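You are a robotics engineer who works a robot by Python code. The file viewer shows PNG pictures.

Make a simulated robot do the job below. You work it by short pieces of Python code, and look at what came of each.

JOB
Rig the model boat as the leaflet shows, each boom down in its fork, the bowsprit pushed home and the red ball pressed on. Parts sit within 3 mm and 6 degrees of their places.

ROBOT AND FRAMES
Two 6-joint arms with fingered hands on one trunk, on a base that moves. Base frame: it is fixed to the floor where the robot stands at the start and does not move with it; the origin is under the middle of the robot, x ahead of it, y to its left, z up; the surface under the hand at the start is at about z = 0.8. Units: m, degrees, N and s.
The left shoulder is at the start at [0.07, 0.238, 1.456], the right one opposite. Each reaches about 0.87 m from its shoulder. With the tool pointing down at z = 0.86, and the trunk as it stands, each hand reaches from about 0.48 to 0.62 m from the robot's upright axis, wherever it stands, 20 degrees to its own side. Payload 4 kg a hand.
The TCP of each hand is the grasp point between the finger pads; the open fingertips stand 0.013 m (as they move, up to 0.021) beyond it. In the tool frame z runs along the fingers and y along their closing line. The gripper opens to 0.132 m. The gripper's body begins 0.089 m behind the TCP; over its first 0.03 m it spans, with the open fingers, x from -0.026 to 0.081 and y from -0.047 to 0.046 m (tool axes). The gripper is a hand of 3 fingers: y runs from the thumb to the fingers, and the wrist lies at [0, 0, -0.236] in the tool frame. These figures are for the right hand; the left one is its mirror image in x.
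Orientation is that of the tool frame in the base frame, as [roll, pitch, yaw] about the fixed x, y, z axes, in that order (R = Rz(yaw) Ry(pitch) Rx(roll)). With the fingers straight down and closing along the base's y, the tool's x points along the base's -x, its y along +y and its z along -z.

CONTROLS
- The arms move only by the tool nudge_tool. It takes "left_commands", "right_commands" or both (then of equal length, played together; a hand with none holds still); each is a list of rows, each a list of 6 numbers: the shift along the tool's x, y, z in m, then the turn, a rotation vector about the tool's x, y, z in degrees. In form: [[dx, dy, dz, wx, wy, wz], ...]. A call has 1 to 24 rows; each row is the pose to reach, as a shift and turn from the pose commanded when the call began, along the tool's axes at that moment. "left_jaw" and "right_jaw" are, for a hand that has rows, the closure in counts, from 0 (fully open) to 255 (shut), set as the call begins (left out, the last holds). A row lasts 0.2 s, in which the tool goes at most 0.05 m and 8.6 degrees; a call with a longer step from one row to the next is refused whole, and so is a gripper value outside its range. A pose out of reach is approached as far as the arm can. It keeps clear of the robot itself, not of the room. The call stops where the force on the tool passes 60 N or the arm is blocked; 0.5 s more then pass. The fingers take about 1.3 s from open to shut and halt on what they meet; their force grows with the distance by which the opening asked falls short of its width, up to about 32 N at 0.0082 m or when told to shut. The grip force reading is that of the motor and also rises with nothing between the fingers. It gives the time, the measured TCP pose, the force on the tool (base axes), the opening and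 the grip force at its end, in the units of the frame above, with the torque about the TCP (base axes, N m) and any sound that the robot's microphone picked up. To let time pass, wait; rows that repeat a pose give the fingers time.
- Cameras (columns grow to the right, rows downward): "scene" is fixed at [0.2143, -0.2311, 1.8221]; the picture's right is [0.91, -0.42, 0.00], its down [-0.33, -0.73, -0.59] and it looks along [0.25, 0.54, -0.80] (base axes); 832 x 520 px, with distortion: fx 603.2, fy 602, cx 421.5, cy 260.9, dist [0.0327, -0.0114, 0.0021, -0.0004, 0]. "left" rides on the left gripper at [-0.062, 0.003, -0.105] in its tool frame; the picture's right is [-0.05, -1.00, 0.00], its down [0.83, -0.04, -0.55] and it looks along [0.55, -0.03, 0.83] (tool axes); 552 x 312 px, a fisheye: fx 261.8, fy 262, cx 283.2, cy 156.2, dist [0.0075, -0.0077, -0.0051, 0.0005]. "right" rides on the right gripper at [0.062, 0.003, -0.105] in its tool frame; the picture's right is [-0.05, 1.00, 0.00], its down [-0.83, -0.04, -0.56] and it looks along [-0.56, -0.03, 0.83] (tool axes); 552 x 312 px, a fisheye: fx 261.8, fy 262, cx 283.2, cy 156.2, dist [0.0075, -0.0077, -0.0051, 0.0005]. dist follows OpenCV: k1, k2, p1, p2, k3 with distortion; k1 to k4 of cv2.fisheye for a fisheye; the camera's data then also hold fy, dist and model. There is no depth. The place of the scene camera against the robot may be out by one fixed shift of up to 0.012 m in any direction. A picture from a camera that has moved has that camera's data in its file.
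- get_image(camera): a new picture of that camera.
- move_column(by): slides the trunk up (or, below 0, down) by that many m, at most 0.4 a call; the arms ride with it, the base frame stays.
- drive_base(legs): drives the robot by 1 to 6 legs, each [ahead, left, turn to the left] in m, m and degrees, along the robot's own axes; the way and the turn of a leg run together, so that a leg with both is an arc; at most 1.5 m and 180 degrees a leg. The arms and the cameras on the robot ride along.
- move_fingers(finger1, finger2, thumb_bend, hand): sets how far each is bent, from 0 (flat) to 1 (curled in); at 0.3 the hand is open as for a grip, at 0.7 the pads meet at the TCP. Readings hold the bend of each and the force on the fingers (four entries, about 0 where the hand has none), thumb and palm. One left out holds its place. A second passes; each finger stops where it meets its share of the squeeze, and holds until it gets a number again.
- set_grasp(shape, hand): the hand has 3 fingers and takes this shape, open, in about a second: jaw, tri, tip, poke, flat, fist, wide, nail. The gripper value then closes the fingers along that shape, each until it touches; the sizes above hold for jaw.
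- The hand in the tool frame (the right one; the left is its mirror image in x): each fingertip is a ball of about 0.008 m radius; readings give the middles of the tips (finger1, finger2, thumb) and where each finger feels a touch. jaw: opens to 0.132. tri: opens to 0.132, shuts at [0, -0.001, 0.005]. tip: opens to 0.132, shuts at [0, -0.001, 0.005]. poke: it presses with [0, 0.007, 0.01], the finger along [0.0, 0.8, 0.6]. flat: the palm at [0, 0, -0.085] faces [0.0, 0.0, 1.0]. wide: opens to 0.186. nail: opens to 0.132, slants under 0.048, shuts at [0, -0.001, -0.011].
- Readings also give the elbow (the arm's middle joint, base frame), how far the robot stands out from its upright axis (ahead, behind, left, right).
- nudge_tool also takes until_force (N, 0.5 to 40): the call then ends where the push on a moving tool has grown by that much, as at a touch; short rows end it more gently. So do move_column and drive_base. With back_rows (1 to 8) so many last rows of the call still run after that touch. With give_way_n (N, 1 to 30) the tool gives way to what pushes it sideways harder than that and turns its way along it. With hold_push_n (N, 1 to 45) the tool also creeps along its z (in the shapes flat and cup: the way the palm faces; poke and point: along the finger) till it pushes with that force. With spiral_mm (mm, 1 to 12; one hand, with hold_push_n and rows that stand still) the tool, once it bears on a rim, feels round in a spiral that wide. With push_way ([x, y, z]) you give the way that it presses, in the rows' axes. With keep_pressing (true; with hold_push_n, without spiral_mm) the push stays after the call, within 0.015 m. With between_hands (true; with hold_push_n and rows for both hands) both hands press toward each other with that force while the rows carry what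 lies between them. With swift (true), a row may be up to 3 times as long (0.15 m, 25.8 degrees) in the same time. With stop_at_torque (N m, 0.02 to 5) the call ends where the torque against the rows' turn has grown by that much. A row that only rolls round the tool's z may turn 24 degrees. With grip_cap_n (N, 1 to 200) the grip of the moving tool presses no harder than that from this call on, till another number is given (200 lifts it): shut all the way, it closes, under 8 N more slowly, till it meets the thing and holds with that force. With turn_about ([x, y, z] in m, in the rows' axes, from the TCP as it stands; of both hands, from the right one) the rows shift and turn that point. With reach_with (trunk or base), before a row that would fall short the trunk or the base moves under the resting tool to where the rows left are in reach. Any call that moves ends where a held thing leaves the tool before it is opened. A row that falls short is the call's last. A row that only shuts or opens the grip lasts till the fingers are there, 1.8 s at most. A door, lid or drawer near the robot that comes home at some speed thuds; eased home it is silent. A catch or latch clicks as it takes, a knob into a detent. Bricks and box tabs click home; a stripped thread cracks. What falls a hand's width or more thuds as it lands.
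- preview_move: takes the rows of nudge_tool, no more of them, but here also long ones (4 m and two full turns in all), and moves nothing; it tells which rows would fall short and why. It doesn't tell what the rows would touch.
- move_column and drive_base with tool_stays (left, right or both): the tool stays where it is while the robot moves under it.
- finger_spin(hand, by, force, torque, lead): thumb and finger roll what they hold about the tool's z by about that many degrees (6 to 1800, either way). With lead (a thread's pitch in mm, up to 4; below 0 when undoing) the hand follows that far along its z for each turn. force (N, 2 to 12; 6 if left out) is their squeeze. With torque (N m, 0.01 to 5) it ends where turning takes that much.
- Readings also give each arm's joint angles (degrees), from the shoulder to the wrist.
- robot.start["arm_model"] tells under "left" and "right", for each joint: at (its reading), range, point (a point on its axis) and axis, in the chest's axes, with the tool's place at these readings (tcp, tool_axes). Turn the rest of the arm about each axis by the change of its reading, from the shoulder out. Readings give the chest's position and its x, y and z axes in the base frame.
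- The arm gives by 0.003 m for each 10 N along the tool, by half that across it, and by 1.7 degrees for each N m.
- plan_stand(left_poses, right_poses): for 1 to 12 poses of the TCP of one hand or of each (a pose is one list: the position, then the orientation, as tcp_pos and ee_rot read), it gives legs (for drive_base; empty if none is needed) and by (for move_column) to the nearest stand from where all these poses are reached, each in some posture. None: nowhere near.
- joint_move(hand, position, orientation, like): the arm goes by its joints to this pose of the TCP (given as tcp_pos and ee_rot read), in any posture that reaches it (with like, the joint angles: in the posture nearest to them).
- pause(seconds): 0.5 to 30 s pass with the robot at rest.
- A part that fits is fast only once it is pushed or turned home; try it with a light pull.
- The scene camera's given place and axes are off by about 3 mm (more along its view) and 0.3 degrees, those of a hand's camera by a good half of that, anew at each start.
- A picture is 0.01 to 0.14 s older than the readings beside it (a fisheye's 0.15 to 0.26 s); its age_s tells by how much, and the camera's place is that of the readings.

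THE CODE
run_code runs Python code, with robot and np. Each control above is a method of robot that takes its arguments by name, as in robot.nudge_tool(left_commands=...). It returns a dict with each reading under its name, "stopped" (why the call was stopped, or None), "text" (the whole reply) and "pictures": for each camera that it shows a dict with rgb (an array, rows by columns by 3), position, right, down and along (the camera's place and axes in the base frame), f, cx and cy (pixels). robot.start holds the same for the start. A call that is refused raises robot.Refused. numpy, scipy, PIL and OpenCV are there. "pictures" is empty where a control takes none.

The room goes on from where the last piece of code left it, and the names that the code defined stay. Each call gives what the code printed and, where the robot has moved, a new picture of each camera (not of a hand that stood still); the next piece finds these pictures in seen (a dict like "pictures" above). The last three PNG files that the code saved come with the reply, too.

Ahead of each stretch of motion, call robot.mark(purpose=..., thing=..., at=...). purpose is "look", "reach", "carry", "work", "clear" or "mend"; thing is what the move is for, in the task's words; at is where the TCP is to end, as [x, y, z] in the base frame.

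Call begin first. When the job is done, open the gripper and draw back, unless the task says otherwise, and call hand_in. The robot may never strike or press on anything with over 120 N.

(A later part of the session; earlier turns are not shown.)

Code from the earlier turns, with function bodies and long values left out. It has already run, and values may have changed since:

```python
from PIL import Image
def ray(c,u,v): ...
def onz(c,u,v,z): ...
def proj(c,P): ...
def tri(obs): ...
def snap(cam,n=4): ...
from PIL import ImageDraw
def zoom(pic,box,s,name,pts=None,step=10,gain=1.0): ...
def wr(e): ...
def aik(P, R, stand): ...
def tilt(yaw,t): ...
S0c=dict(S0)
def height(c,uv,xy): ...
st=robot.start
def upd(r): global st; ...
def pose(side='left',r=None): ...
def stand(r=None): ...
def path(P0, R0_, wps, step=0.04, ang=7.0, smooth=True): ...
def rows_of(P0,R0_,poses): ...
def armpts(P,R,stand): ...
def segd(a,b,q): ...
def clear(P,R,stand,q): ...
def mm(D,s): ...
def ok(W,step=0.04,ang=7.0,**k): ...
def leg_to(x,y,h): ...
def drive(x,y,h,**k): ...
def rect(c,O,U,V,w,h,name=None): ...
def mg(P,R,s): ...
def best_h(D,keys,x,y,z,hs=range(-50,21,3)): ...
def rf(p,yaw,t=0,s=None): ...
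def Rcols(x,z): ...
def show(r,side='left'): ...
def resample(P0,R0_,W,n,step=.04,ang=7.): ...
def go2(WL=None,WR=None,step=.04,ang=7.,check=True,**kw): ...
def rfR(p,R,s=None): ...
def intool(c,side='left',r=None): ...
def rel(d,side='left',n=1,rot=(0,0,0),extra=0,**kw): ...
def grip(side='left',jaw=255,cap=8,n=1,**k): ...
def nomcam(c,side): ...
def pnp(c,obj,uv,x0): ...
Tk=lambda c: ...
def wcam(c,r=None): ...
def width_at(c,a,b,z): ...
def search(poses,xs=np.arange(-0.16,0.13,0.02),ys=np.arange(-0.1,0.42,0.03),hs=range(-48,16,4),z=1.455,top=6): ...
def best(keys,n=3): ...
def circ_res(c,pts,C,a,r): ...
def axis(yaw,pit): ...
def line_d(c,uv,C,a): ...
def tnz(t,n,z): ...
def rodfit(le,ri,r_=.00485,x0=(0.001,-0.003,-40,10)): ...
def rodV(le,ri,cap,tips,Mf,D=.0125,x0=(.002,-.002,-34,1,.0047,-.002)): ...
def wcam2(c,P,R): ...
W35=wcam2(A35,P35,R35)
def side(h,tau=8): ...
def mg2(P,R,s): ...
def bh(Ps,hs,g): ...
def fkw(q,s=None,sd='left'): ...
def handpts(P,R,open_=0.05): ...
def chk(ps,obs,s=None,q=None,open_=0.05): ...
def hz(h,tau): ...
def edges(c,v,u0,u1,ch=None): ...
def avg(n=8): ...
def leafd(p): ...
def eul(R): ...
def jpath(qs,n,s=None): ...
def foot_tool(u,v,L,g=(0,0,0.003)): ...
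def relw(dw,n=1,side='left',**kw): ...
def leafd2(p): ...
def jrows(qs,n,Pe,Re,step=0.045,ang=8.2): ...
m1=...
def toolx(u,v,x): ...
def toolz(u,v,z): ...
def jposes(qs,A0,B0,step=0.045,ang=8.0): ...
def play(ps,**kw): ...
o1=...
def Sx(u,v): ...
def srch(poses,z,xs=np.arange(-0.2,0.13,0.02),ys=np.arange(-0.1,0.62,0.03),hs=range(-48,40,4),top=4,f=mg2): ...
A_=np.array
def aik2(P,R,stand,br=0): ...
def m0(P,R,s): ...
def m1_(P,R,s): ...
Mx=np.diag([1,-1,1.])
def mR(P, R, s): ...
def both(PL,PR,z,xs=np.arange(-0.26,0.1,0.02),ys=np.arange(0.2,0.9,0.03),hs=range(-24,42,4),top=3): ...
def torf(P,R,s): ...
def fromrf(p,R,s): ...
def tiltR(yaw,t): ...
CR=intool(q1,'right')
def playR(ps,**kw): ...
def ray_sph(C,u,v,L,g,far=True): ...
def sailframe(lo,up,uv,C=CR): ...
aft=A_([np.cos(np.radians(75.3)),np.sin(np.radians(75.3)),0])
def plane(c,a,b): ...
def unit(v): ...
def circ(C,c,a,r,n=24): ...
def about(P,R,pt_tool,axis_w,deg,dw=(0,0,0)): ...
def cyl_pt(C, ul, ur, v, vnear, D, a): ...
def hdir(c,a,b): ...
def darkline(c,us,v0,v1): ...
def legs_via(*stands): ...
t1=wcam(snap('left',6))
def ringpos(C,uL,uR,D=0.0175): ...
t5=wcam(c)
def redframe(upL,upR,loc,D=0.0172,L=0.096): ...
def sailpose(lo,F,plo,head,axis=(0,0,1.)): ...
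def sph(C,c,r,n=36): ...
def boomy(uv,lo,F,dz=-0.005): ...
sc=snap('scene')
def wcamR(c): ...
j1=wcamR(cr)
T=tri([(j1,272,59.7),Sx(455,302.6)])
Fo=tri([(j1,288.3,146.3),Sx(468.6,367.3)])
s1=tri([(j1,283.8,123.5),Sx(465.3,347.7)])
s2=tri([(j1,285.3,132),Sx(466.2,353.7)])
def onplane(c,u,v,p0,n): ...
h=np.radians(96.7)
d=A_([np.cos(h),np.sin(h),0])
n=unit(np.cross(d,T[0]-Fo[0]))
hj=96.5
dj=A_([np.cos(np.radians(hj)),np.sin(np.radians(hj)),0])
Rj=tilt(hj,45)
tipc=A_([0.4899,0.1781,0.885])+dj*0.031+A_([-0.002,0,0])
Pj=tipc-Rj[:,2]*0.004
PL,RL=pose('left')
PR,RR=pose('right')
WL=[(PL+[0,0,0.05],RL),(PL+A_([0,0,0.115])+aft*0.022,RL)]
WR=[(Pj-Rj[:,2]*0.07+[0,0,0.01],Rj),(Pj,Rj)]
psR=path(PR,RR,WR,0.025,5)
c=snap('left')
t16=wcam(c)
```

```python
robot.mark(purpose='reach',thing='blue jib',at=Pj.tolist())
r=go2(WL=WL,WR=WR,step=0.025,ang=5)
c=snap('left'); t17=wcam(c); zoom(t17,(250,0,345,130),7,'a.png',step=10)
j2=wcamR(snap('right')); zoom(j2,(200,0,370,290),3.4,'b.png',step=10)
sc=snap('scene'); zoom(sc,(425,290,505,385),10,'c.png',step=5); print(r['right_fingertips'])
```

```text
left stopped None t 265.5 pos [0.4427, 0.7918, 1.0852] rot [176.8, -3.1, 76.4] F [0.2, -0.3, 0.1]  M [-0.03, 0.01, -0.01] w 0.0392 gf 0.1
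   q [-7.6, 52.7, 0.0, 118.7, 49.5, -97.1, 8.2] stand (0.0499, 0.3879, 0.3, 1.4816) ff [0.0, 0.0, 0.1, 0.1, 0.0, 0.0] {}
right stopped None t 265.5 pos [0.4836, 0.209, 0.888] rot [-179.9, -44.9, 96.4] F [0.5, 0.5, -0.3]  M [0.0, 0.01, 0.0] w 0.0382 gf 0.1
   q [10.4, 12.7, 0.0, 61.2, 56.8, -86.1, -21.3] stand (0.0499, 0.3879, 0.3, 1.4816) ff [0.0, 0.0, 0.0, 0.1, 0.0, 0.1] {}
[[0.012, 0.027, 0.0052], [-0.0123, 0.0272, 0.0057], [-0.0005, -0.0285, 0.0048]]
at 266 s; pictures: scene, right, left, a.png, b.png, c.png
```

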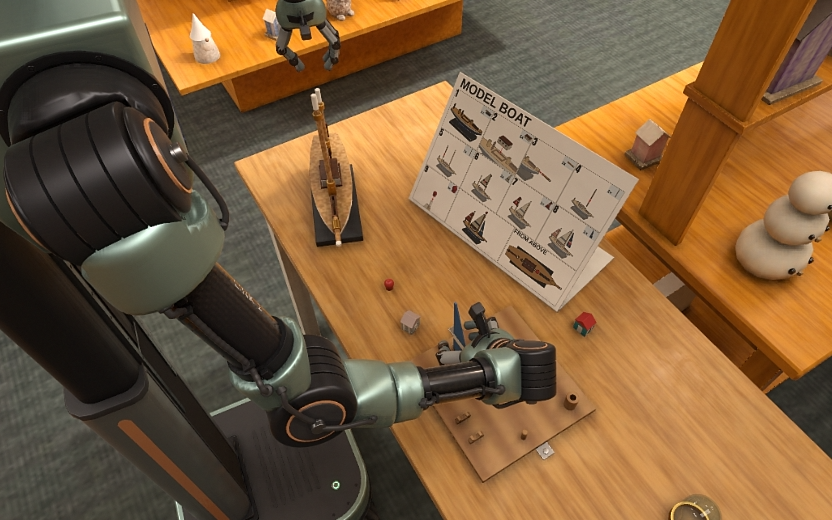

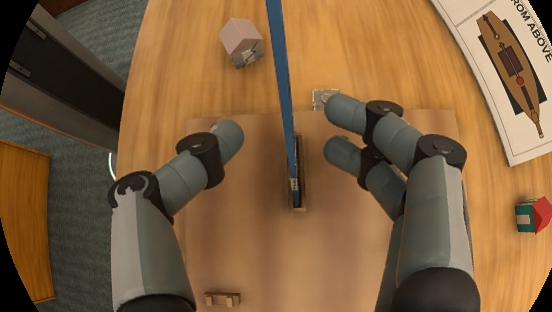

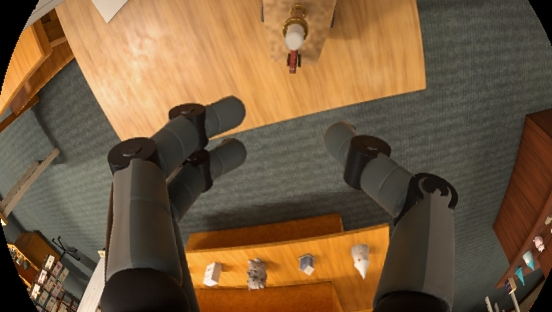

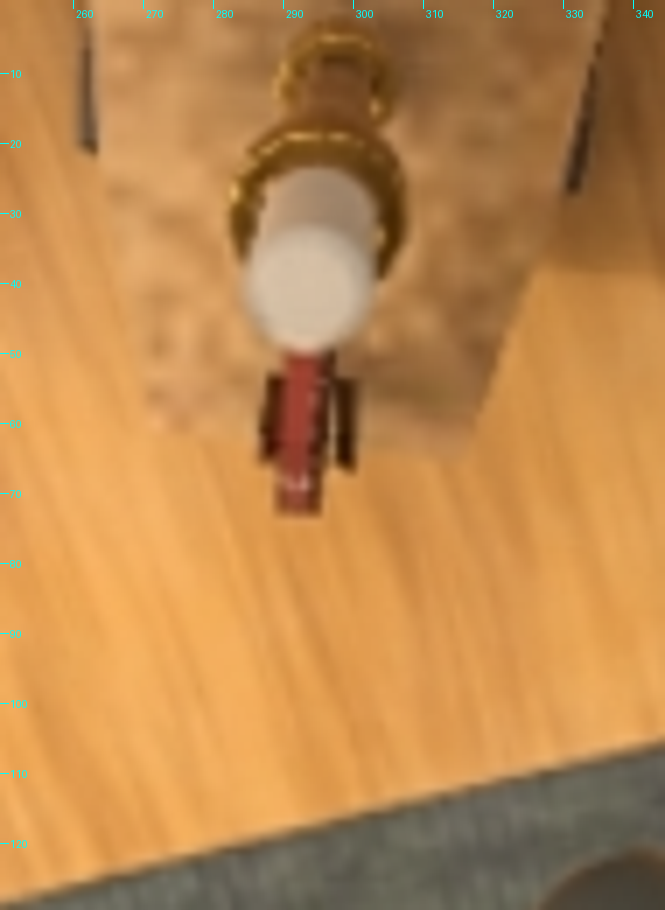

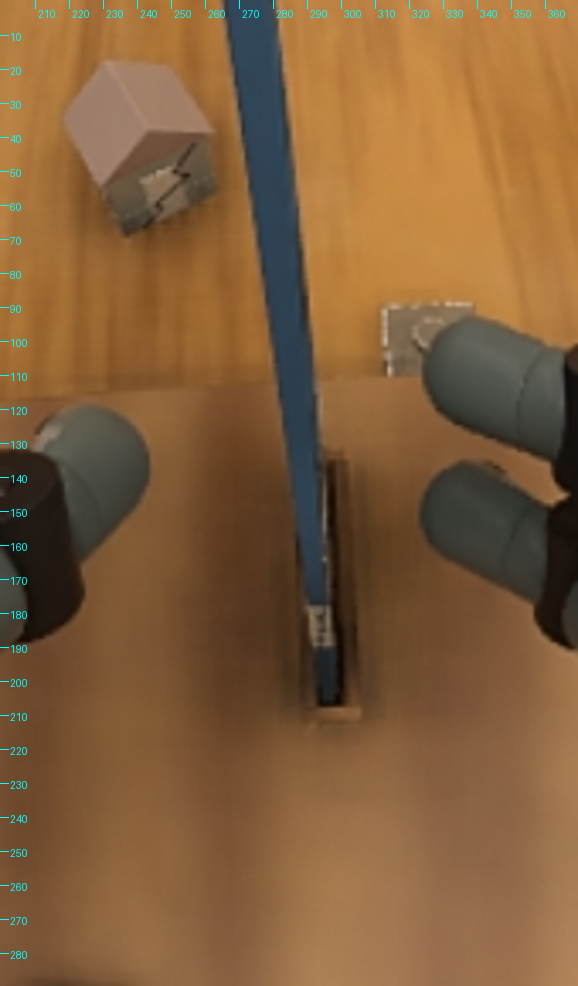

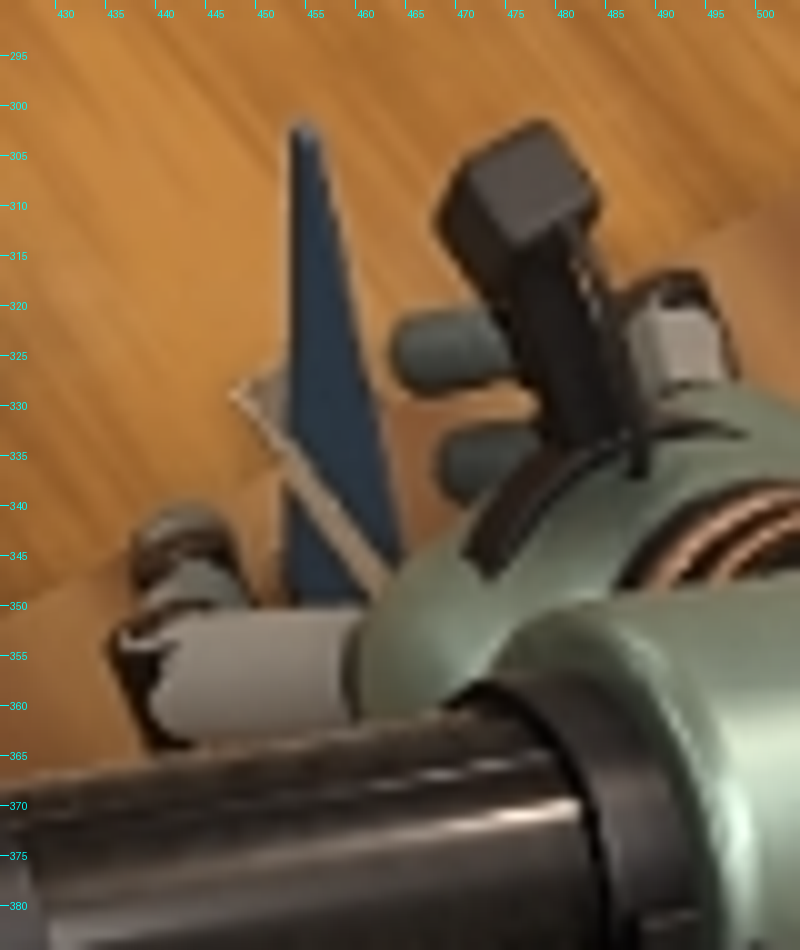

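```python
P,R=pose('right')
Ff=onz(j2,297.3,207,0.828); S1=tri([(j2,293.7,177.7),Sx(465.3,347.7)]); S2=tri([(j2,295,189.7),Sx(466.2,353.7)]); Ff2=tri([(j2,297.3,207),Sx(468.6,367.3)])
print(Ff,Ff2,S1,S2,'holder aft',onz(j2,298,133.5,0.828),'front',onz(j2,299.5,211,0.828),sep='\n')
for t in st['right_fingertips']:
    w=P+R@A_(t); print(w,'along',(w-Ff2[0])@dj)
for p in (Ff2[0],S1[0],T[0]): print('tool',R.T@(p-P))
zoom(j2,(275,120,320,220),9,'a.png',step=5,gain=1.5)
```

```text
[0.4913 0.1811 0.828 ]
(array([0.4922, 0.1807, 0.8187]), [array([1. , 0.8]), array([-0.5, -0.1])])
(array([0.4886, 0.1948, 0.8731]), [array([1.7, 1.8]), array([-0.7, -0.2])])
(array([0.4895, 0.1901, 0.8575]), [array([1.1, 1. ]), array([-0.5, -0.1])])
holder aft
[0.4883 0.2323 0.828 ]
front
[0.493  0.1785 0.828 ]
[0.5091 0.2241 0.8928] along 0.04127518389712591
[0.5111 0.2074 0.8752] along 0.024415385620130906
[0.4549 0.2088 0.8843] along 0.03216709134465043
tool [-0.0696  0.0055  0.0286]
tool [-0.0209  0.0034  0.0002]
tool [ 0.0805 -0.0033 -0.0586]
at 266 s; pictures: a.png
```

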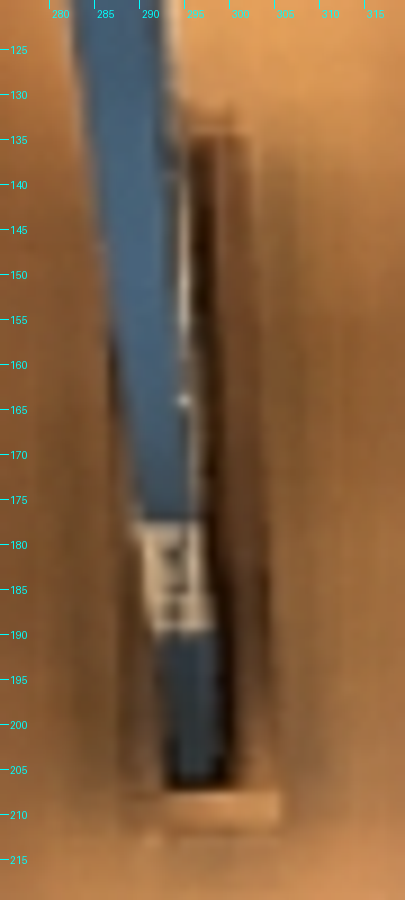

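```python
print(proj(CR,A_([[0,-0.0007,0.004],[0,0.003,0.004]])))
P,R=pose('right')
r=relw(R[:,1]*0.0035-dj*0.0015,n=1,side='right')
r=grip('right',255,12); print(r['right_touch'])
j3=wcamR(snap('right')); zoom(j3,(200,0,370,290),3.4,'b.png',step=10)
```

```text
[[285.3931 140.5196]
 [293.1428 140.1929]]
right stopped None t 266.1 pos [0.4876, 0.2066, 0.8872] rot [-179.9, -44.9, 96.5] F [-0.6, -0.1, 0.2]  M [0.01, 0.01, 0.0] w 0.0382 gf 0.1
   q [11.3, 12.8, 0.0, 60.0, 56.8, -86.1, -21.7] stand (0.0498, 0.3879, 0.3, 1.4816) ff [0.0, 0.0, 0.0, 0.0, 0.0, 0.0] {}
right stopped None t 268.0 pos [0.4873, 0.2064, 0.8873] rot [-179.9, -44.9, 96.4] F [0.3, -0.6, -0.4] [-0.07, -0.23, 0.18] M [-0.03, -0.02, 0.04] w 0.0 gf 12.5
   q [11.2, 12.8, 0.0, 60.1, 56.8, -86.1, -21.7] stand (0.0499, 0.3878, 0.3, 1.4816) ff [3.0, 3.5, 0.0, 0.0, 6.4, 0.0] {'right_touch': [[0.011, 0.0007, 0.0046], [-0.0115, 0.0021, 0.0064], [-0.0003, -0.0002, 0.0047]]}
   tips [[0.012, 0.0082, 0.0054], [-0.0119, 0.0078, 0.0051], [-0.0003, -0.0077, 0.0042]]
[[0.011, 0.0007, 0.0046], [-0.0115, 0.0021, 0.0064], [-0.0003, -0.0002, 0.0047]]
at 268 s; pictures: scene, right, b.png
```

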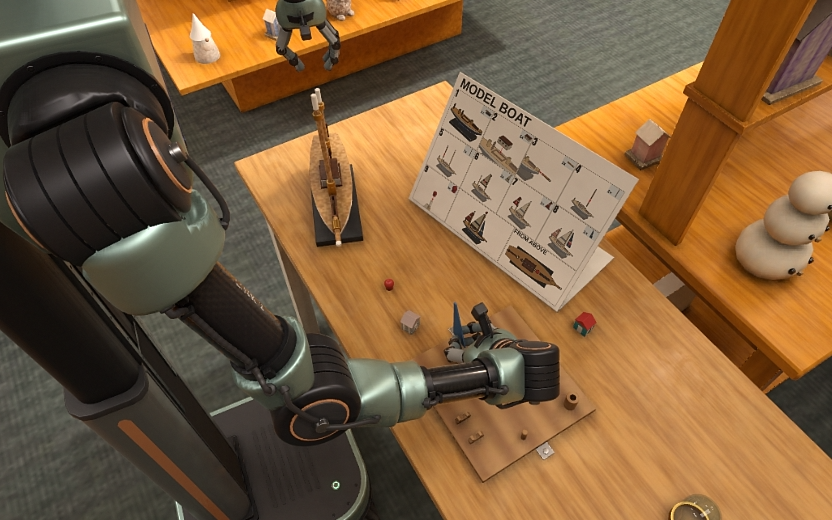

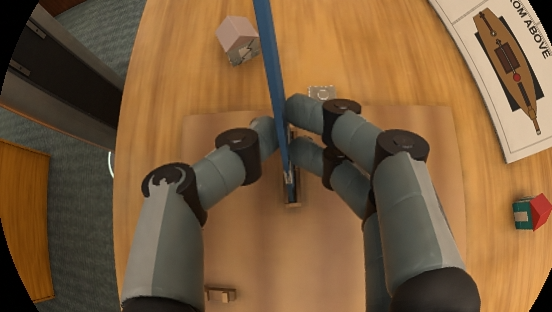

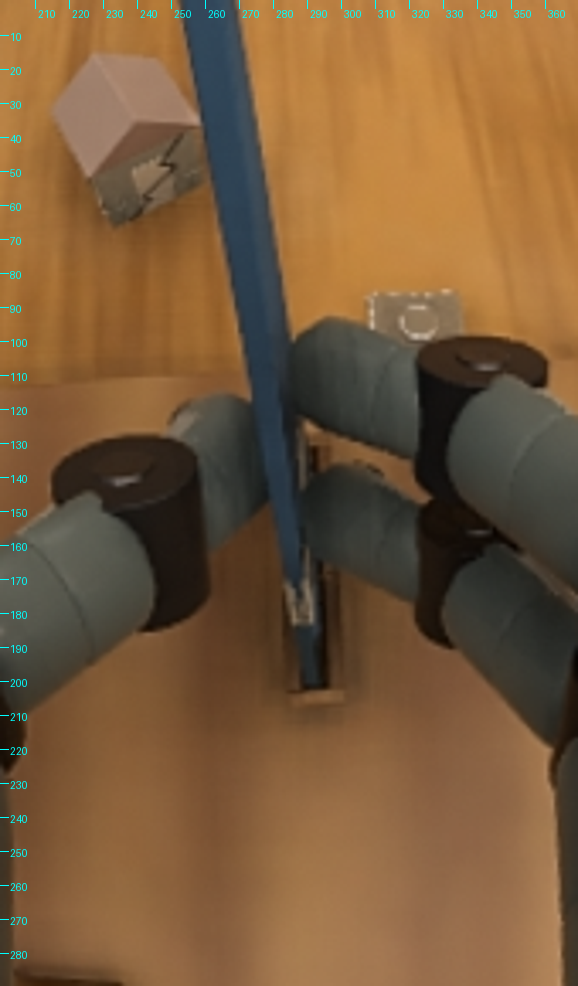

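```python
print(Mx)
def mRr(P,R,s):  # R is the right hand's real tool frame
    return m0(Mx@P,Mx@R@np.diag([-1,1,1.]),(s[0],-s[1],-s[2],s[3]))
P,R=pose('right'); S=stand()
print('now',aik2(Mx@P,Mx@R@np.diag([-1,1,1.]),(S[0],-S[1],-S[2],S[3])),st['right_joint angles'])
Rs=tilt(75.3,45); Ps=A_([0.389,0.594,0.96])
Bp=A_([0.4316,0.405,0.82]); Mp=A_([0.399,0.63,1.15])
res=[]
for z in (1.48,1.42):
  for x in np.arange(-0.14,0.03,0.02):
    for y in np.arange(0.5,0.86,0.04):
      for h in range(-20,25,5):
        s=(x,y,h,z); mj=min(mRr(Ps,Rs,s),mRr(Ps+[0,0,0.05],Rs,s))
        if mj<8: continue
        best=(-99,)
        for t in (0,15,30,45):
            a=max((mRr(Bp,tilt(yw,t),s),yw) for yw in range(-60,100,20)); b=max((mRr(Mp,tilt(yw,t),s),yw) for yw in range(-60,100,20))
            best=max(best,(min(a[0],b[0]),t,a,b))
        res.append((min(mj,best[0]),mj,s,best))
res.sort(key=lambda r:-r[0])
for r_ in res[:14]: print(round(r_[0]),round(r_[1]),np.round(r_[2],2),r_[3][1],np.round(r_[3][2]),np.round(r_[3][3]))
```

```text
[[ 1.  0.  0.]
 [ 0. -1.  0.]
 [ 0.  0.  1.]]
now (13.292270334651691, 12.540634947412508, 57.06007231421967, 85.73717858068804, 21.030036157109834) [11.2, 12.8, 0.0, 60.1, 56.8, -86.1, -21.7]
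26 32 [-0.14  0.82 10.    1.42] 45 [ 26. -40.] [29. 80.]
26 32 [-0.1   0.78 15.    1.48] 30 [ 27. -40.] [26. 80.]
26 30 [-0.12  0.82 10.    1.42] 45 [ 27. -40.] [26. 80.]
25 31 [-0.12  0.74 20.    1.48] 30 [ 27. -40.] [25. 80.]
25 32 [-0.06  0.82  5.    1.42] 45 [ 25. -40.] [26. 80.]
25 32 [-0.14  0.74 20.    1.48] 30 [ 25. -40.] [26. 80.]
25 34 [-0.08  0.82  5.    1.42] 45 [ 25. -40.] [28. 80.]
24 33 [-0.08  0.82 10.    1.48] 30 [ 26. -40.] [24. 80.]
24 31 [-0.08  0.78 10.    1.42] 45 [ 24. -40.] [24. 80.]
24 36 [-0.1   0.82  5.    1.42] 45 [ 24. -40.] [24. 80.]
24 36 [-0.14  0.66 20.    1.42] 45 [ 24. -20.] [26. 80.]
24 33 [-0.1   0.78 10.    1.42] 45 [ 24. -40.] [28. 80.]
23 35 [-0.12  0.78 10.    1.42] 45 [ 23. -40.] [29. 80.]
23 33 [-0.12  0.78 15.    1.48] 30 [ 24. -40.] [23. 80.]
at 268 s; pictures: none, as the robot has not moved
```

```python
robot.mark(purpose='carry',thing='blue jib',at=[0.389,0.594,0.962])
r=relw([0,0,0.032],n=5,side='right',until_force=5); print(r['right_touch'])
j4=wcamR(snap('right')); zoom(j4,(255,90,330,240),6.5,'b.png',step=10,gain=1.3)
sc=snap('scene'); zoom(sc,(425,280,505,385),9,'c.png',step=5)
```

```text
right stopped None t 269.7 pos [0.4885, 0.2048, 0.9211] rot [-179.9, -44.8, 96.4] F [-0.1, -0.8, 0.4]  M [0.01, 0.0, 0.01] w 0.0001 gf 12.4
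   q [9.0, 14.2, 0.0, 69.1, 58.0, -89.8, -16.0] stand (0.0498, 0.3879, 0.3, 1.4816) ff [5.3, 5.4, 0.0, 0.1, 10.7, 0.0] {'right_touch': [[0.012, 0.0022, 0.0043], [-0.0113, 0.0019, 0.0047], [0.0, -0.0009, 0.004]]}
[[0.012, 0.0022, 0.0043], [-0.0113, 0.0019, 0.0047], [0.0, -0.0009, 0.004]]
at 270 s; pictures: scene, right, b.png, c.png
```

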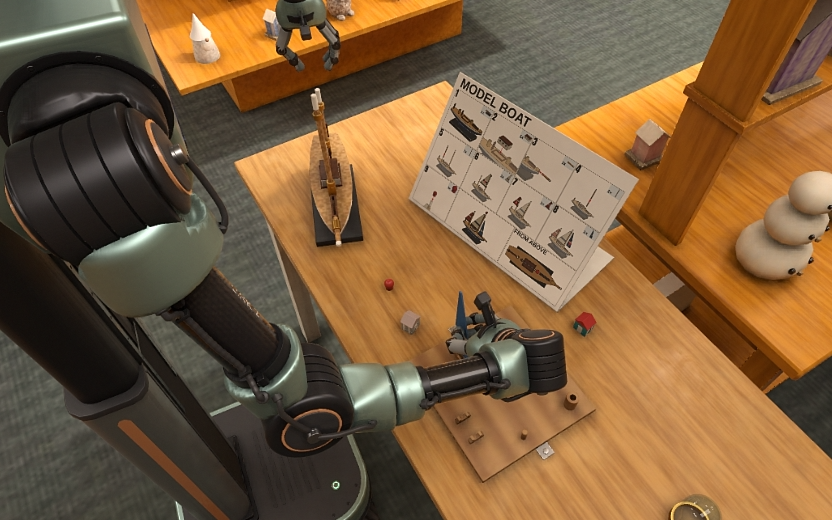

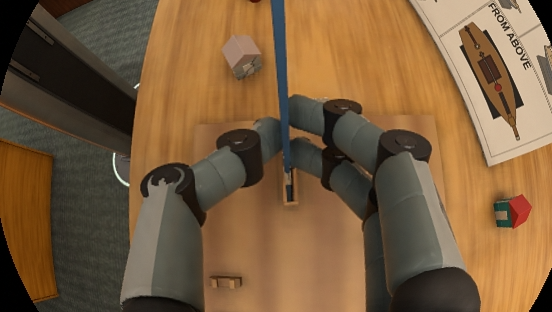

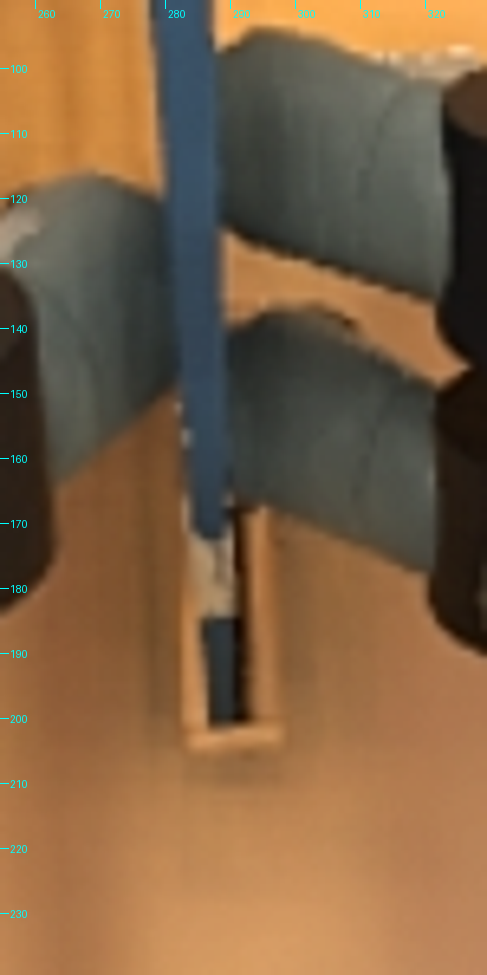

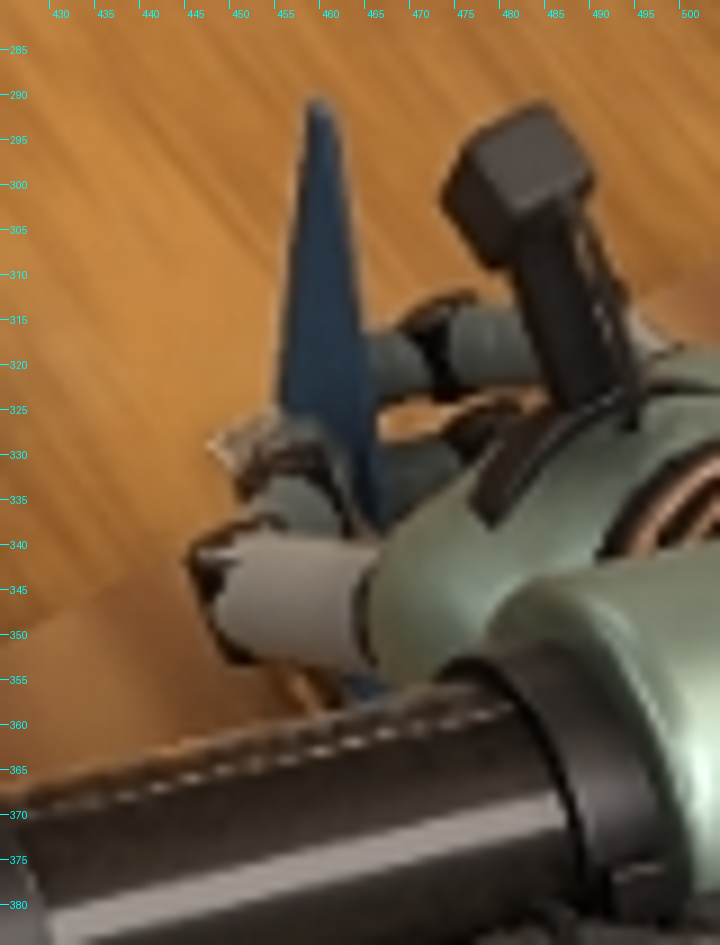

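```python
S=stand(); BS=(-0.08,0.76,10.0,S[3])
Pa=Ps-aft*0.05; Pa[2]=1.015
pc,Rc=torf(Pa,Rs,BS); Pc,Rcw=fromrf(pc,Rc,S); print(pc,Pc,mRr(Pc,Rcw,S))
for f in np.linspace(0,1,6):
    s=tuple(np.array(S)*(1-f)+np.array(BS)*f); print(np.round(s,3),fromrf(pc,Rc,s)[0],'left',fromrf(*torf(*pose('left'),S),s)[0])
P,R=pose('right')
r=go2(WR=[(P+[0,-0.005,0.04],R),(Pc,Rcw)],step=0.03,ang=6)
if r is not None and r['stopped'] is None:
    r=upd(robot.drive_base(legs=[leg_to(*BS[:3])])); show(r,'right'); print(r['right_touch'])
    j5=wcamR(snap('right')); zoom(j5,(220,0,350,240),4,'b.png',step=10,gain=1.2)
    sc=snap('scene'); zoom(sc,(280,70,400,260),5,'c.png',step=10)
```

```text
[ 0.4122 -0.2903 -0.4666] [0.4635 0.0997 1.015 ] 32.331580595955806
[0.05  0.388 0.3   1.482] [0.4635 0.0997 1.015 ] left [0.4427 0.7918 1.0851]
[0.024 0.462 2.24  1.482] [0.447  0.1883 1.015 ] left [0.4028 0.8793 1.0851]
[-0.002  0.537  4.18   1.482] [0.4301 0.2772 1.015 ] left [0.3625 0.9663 1.0851]
[-0.028  0.611  6.12   1.482] [0.4127 0.3664 1.015 ] left [0.3218 1.0528 1.0851]
[-0.054  0.686  8.06   1.482] [0.3948 0.4559 1.015 ] left [0.2807 1.1388 1.0851]
[-0.08   0.76  10.     1.482] [0.3763 0.5456 1.015 ] left [0.2392 1.2243 1.0851]
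right stopped None t 271.6 pos [0.4644, 0.0988, 1.0144] rot [-179.5, -45.1, 65.3] F [-0.2, -0.8, -0.5]  M [0.06, 0.01, 0.06] w 0.0001 gf 11.8
   q [-17.3, 44.9, 0.0, 100.8, 86.5, -60.7, 17.1] stand (0.0498, 0.3879, 0.3, 1.4816) ff [5.4, 5.5, 0.1, 0.1, 10.7, 0.0] {'right_touch': [[0.0116, 0.002, 0.0036], [-0.0118, 0.0019, 0.0045], [-0.0007, -0.0012, 0.0041]]}
right stopped None t 274.6 pos [0.3769, 0.5379, 1.016] rot [-179.7, -45.0, 74.9] F [0.4, 0.4, -0.1]  M [-0.03, 0.04, 0.0] w 0.0001 gf 11.8
   q [-17.3, 44.8, 0.0, 100.8, 86.5, -60.8, 17.0] stand (-0.0752, 0.7554, 9.8, 1.4817) ff [5.2, 5.5, 0.0, 0.0, 10.7, 0.1] {'right_touch': [[0.0109, 0.0022, 0.0048], [-0.0121, 0.0022, 0.0047], [-0.0002, -0.0012, 0.0042]]}
[[0.0109, 0.0022, 0.0048], [-0.0121, 0.0022, 0.0047], [-0.0002, -0.0012, 0.0042]]
at 275 s; pictures: scene, right, left, b.png, c.png
```

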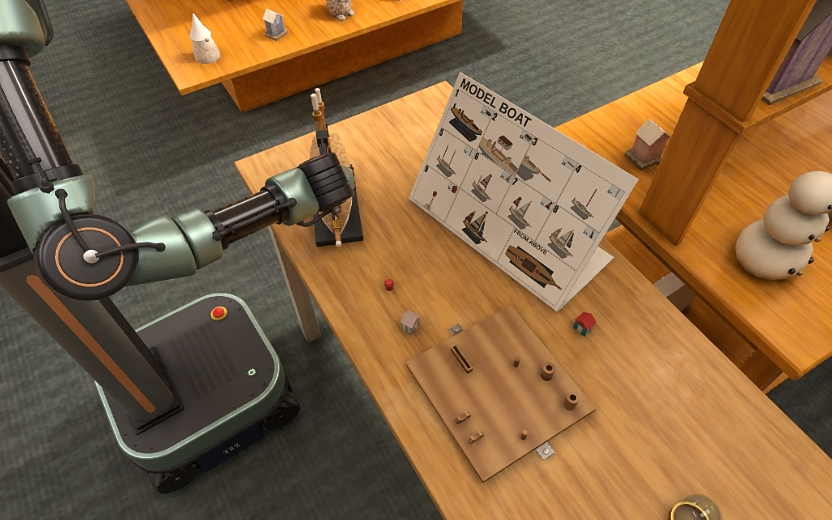

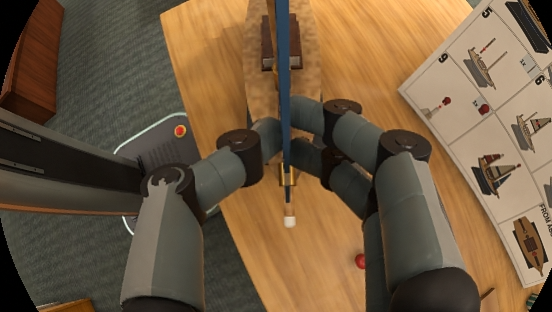

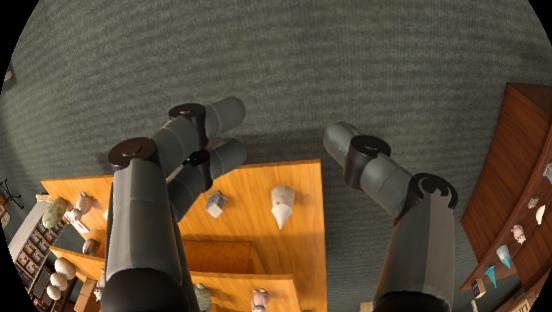

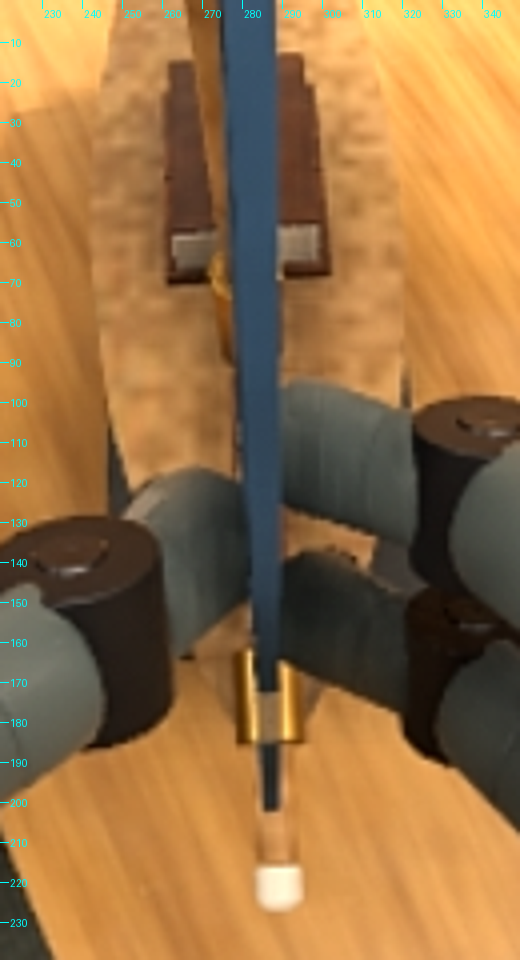

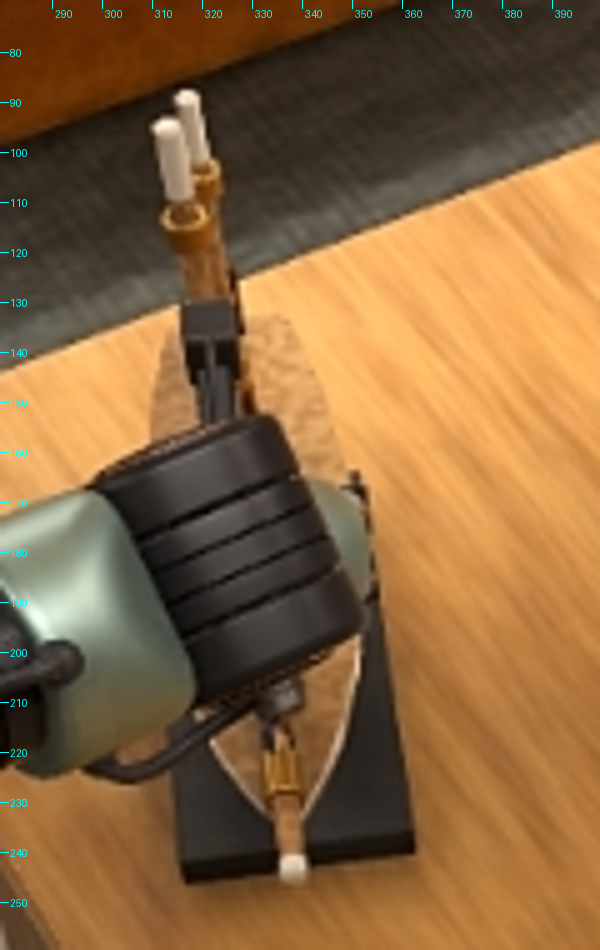

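```python
zoom(j5,(265,150,310,235),11,'a.png',step=5,gain=1.2); zoom(j5,(250,0,315,110),9,'b.png',step=5,gain=1.3)
print('tip',tri([(j5,289.2,224),Sx(338.2,243.5)]))
print('tube front',tri([(j5,287.2,185),Sx(336.3,227.3)]))
print('cabin front',onz(j5,262,57,0.905),onz(j5,301,55,0.905))
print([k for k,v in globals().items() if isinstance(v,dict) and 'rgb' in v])
```

```text
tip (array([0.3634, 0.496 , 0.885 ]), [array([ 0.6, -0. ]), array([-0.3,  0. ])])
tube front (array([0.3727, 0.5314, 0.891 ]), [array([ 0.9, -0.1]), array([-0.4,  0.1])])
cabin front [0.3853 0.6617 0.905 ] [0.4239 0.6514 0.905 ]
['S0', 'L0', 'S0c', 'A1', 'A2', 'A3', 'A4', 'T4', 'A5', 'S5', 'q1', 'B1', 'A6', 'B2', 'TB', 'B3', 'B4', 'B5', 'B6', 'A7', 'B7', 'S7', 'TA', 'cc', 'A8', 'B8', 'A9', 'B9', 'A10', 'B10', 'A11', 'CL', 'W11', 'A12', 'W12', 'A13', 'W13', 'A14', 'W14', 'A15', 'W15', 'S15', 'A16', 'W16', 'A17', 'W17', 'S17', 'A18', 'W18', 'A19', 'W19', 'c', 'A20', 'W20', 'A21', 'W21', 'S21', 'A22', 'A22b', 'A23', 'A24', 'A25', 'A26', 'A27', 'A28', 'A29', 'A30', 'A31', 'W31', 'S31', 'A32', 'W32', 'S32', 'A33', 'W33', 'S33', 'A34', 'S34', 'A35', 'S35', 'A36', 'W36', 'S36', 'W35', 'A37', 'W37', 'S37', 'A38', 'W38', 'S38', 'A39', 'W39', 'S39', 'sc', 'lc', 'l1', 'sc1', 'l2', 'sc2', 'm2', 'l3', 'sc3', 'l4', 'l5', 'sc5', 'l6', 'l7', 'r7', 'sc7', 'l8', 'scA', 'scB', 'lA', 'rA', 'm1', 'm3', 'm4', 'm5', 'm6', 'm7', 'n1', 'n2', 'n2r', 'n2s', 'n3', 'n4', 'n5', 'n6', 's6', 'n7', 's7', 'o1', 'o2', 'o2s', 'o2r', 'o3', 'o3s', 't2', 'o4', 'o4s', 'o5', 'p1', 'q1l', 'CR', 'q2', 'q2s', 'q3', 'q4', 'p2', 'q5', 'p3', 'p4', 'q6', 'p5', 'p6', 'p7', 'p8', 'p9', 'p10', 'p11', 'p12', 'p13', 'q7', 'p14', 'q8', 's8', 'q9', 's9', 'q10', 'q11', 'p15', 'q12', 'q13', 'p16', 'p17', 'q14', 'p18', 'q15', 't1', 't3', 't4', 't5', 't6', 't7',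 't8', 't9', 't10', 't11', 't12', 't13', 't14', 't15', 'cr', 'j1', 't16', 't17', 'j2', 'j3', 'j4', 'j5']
at 275 s; pictures: a.png, b.png
```

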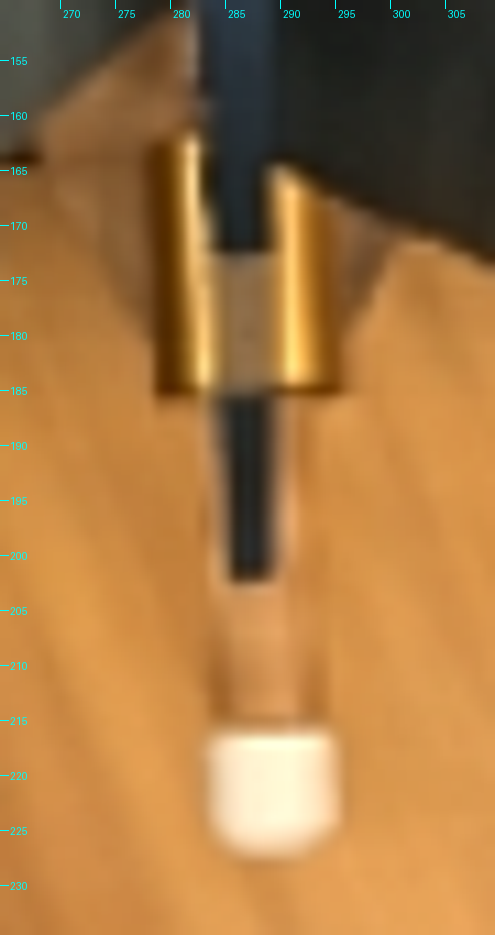

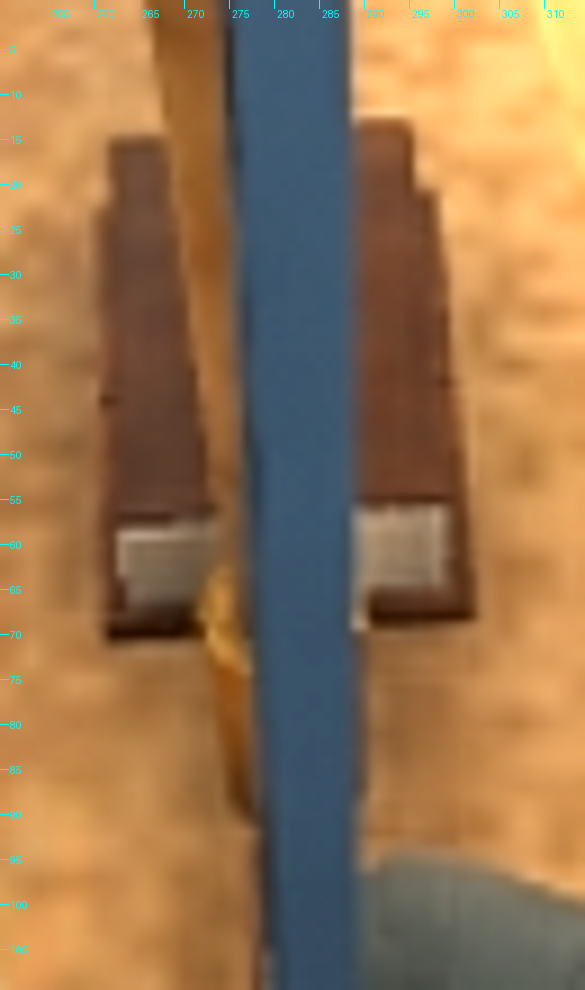

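```python
sl=A_([0.388,0.587,0.897]); L=[]
for k,v in list(globals().items()):
    if isinstance(v,dict) and 'rgb' in v and v.get('model')=='fisheye' and k not in('CL','CR'):
        try:
            uv=proj(v,sl); d=np.linalg.norm(A_(v['position'])-sl)
            if 10<uv[0]<540 and 5<uv[1]<305 and d<0.33: L.append((round(d,3),k,uv.round(),A_(v['position']).round(3)))
        except Exception as e: pass
L.sort(key=lambda x:x[0])
for l in L: print(l)
tiles=[]
for d,k,uv,_ in L[:20]:
    im=Image.fromarray(globals()[k]['rgb']).crop((int(uv[0])-70,int(uv[1])-70,int(uv[0])+70,int(uv[1])+70)).resize((280,280),Image.BICUBIC); ImageDraw.Draw(im).text((3,3),k,fill=(0,255,255)); tiles.append(im)
M=Image.new('RGB',(1400,1120))
for i,im in enumerate(tiles): M.paste(im,((i%5)*280,(i//5)*280))
M.save('a.png')
```

```text
(np.float64(0.17), 'W35', array([348., 257.]), array([0.318, 0.462, 0.99 ]))
(np.float64(0.171), 'A34', array([347., 255.]), array([0.318, 0.463, 0.991]))
(np.float64(0.171), 'A35', array([347., 255.]), array([0.317, 0.462, 0.991]))
(np.float64(0.178), 'A33', array([352., 256.]), array([0.316, 0.455, 0.994]))
(np.float64(0.179), 'W33', array([355., 258.]), array([0.318, 0.453, 0.994]))
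(np.float64(0.189), 'W32', array([356., 263.]), array([0.313, 0.444, 0.996]))
(np.float64(0.19), 'A32', array([358., 263.]), array([0.314, 0.442, 0.994]))
(np.float64(0.204), 'W39', array([250., 282.]), array([0.327, 0.418, 0.995]))
(np.float64(0.206), 'A38', array([249., 282.]), array([0.327, 0.416, 0.995]))
(np.float64(0.206), 'W38', array([250., 281.]), array([0.327, 0.417, 0.996]))
(np.float64(0.206), 'A39', array([251., 283.]), array([0.326, 0.416, 0.995]))
(np.float64(0.206), 'lc', array([251., 283.]), array([0.326, 0.416, 0.995]))
(np.float64(0.208), 'o1', array([275., 266.]), array([0.358, 0.479, 1.073]))
(np.float64(0.21), 'A37', array([248., 283.]), array([0.324, 0.413, 0.996]))
(np.float64(0.21), 'W37', array([247., 283.]), array([0.324, 0.413, 0.996]))
(np.float64(0.212), 'W31', array([373., 275.]), array([0.311, 0.416, 0.996]))
(np.float64(0.213), 'A31', array([374., 277.]), array([0.31 , 0.414, 0.994]))
(np.float64(0.233), 'A36', array([250., 299.]), array([0.318, 0.387, 0.993]))
(np.float64(0.234), 'W36', array([249., 301.]), array([0.317, 0.386, 0.992]))
(np.float64(0.241), 'm1', array([453.,  60.]), array([0.513, 0.513, 1.09 ]))
(np.float64(0.25), 'j5', array([286., 124.]), array([0.371, 0.509, 1.134]))
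(np.float64(0.257), 'q14', array([294., 297.]), array([0.38 , 0.581, 1.154]))
(np.float64(0.268), 'q13', array([293., 298.]), array([0.381, 0.582, 1.165]))
(np.float64(0.303), 'q12', array([293., 299.]), array([0.381, 0.582, 1.2  ]))
(np.float64(0.314), 'q11', array([293., 298.]), array([0.382, 0.586, 1.211]))
(np.float64(0.317), 'p12', array([366., 186.]), array([0.399, 0.836, 1.092]))
(np.float64(0.327), 'p11', array([364., 200.]), array([0.401, 0.833, 1.113]))
at 275 s; pictures: a.png
```

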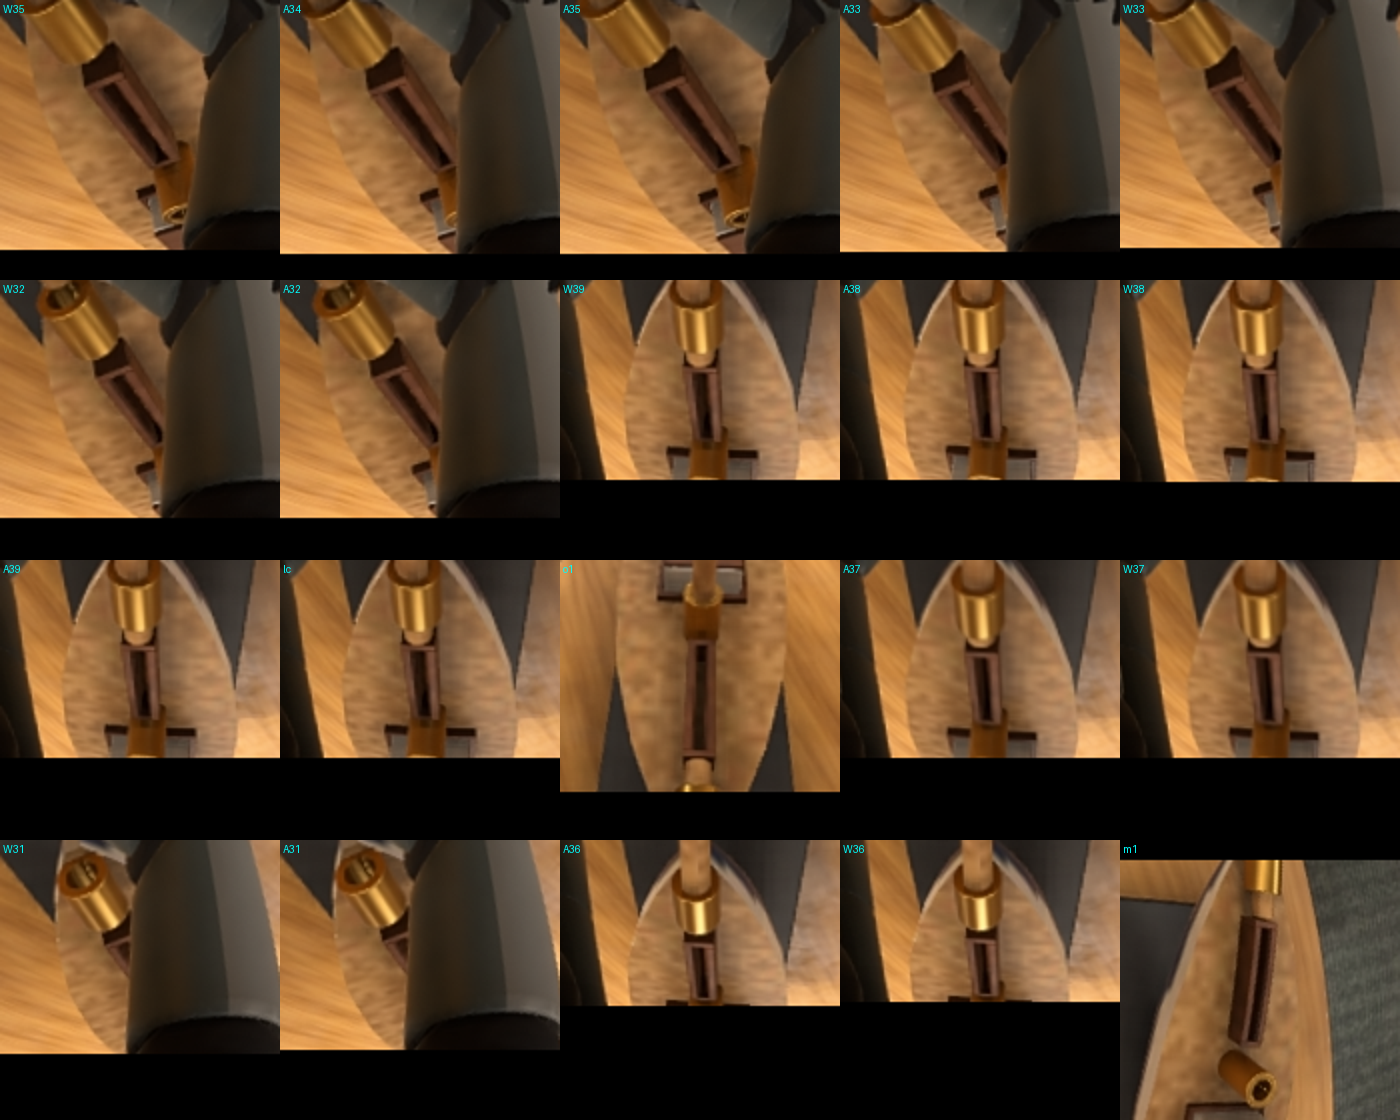

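```python
zoom(W35,(310,195,400,305),9,'a.png',step=5,gain=1.5); zoom(o1,(250,200,305,312),9,'b.png',step=5,gain=1.5); zoom(m1,(420,0,480,130),8,'c.png',step=5,gain=1.5)
```

```text
at 275 s; pictures: a.png, b.png, c.png
```

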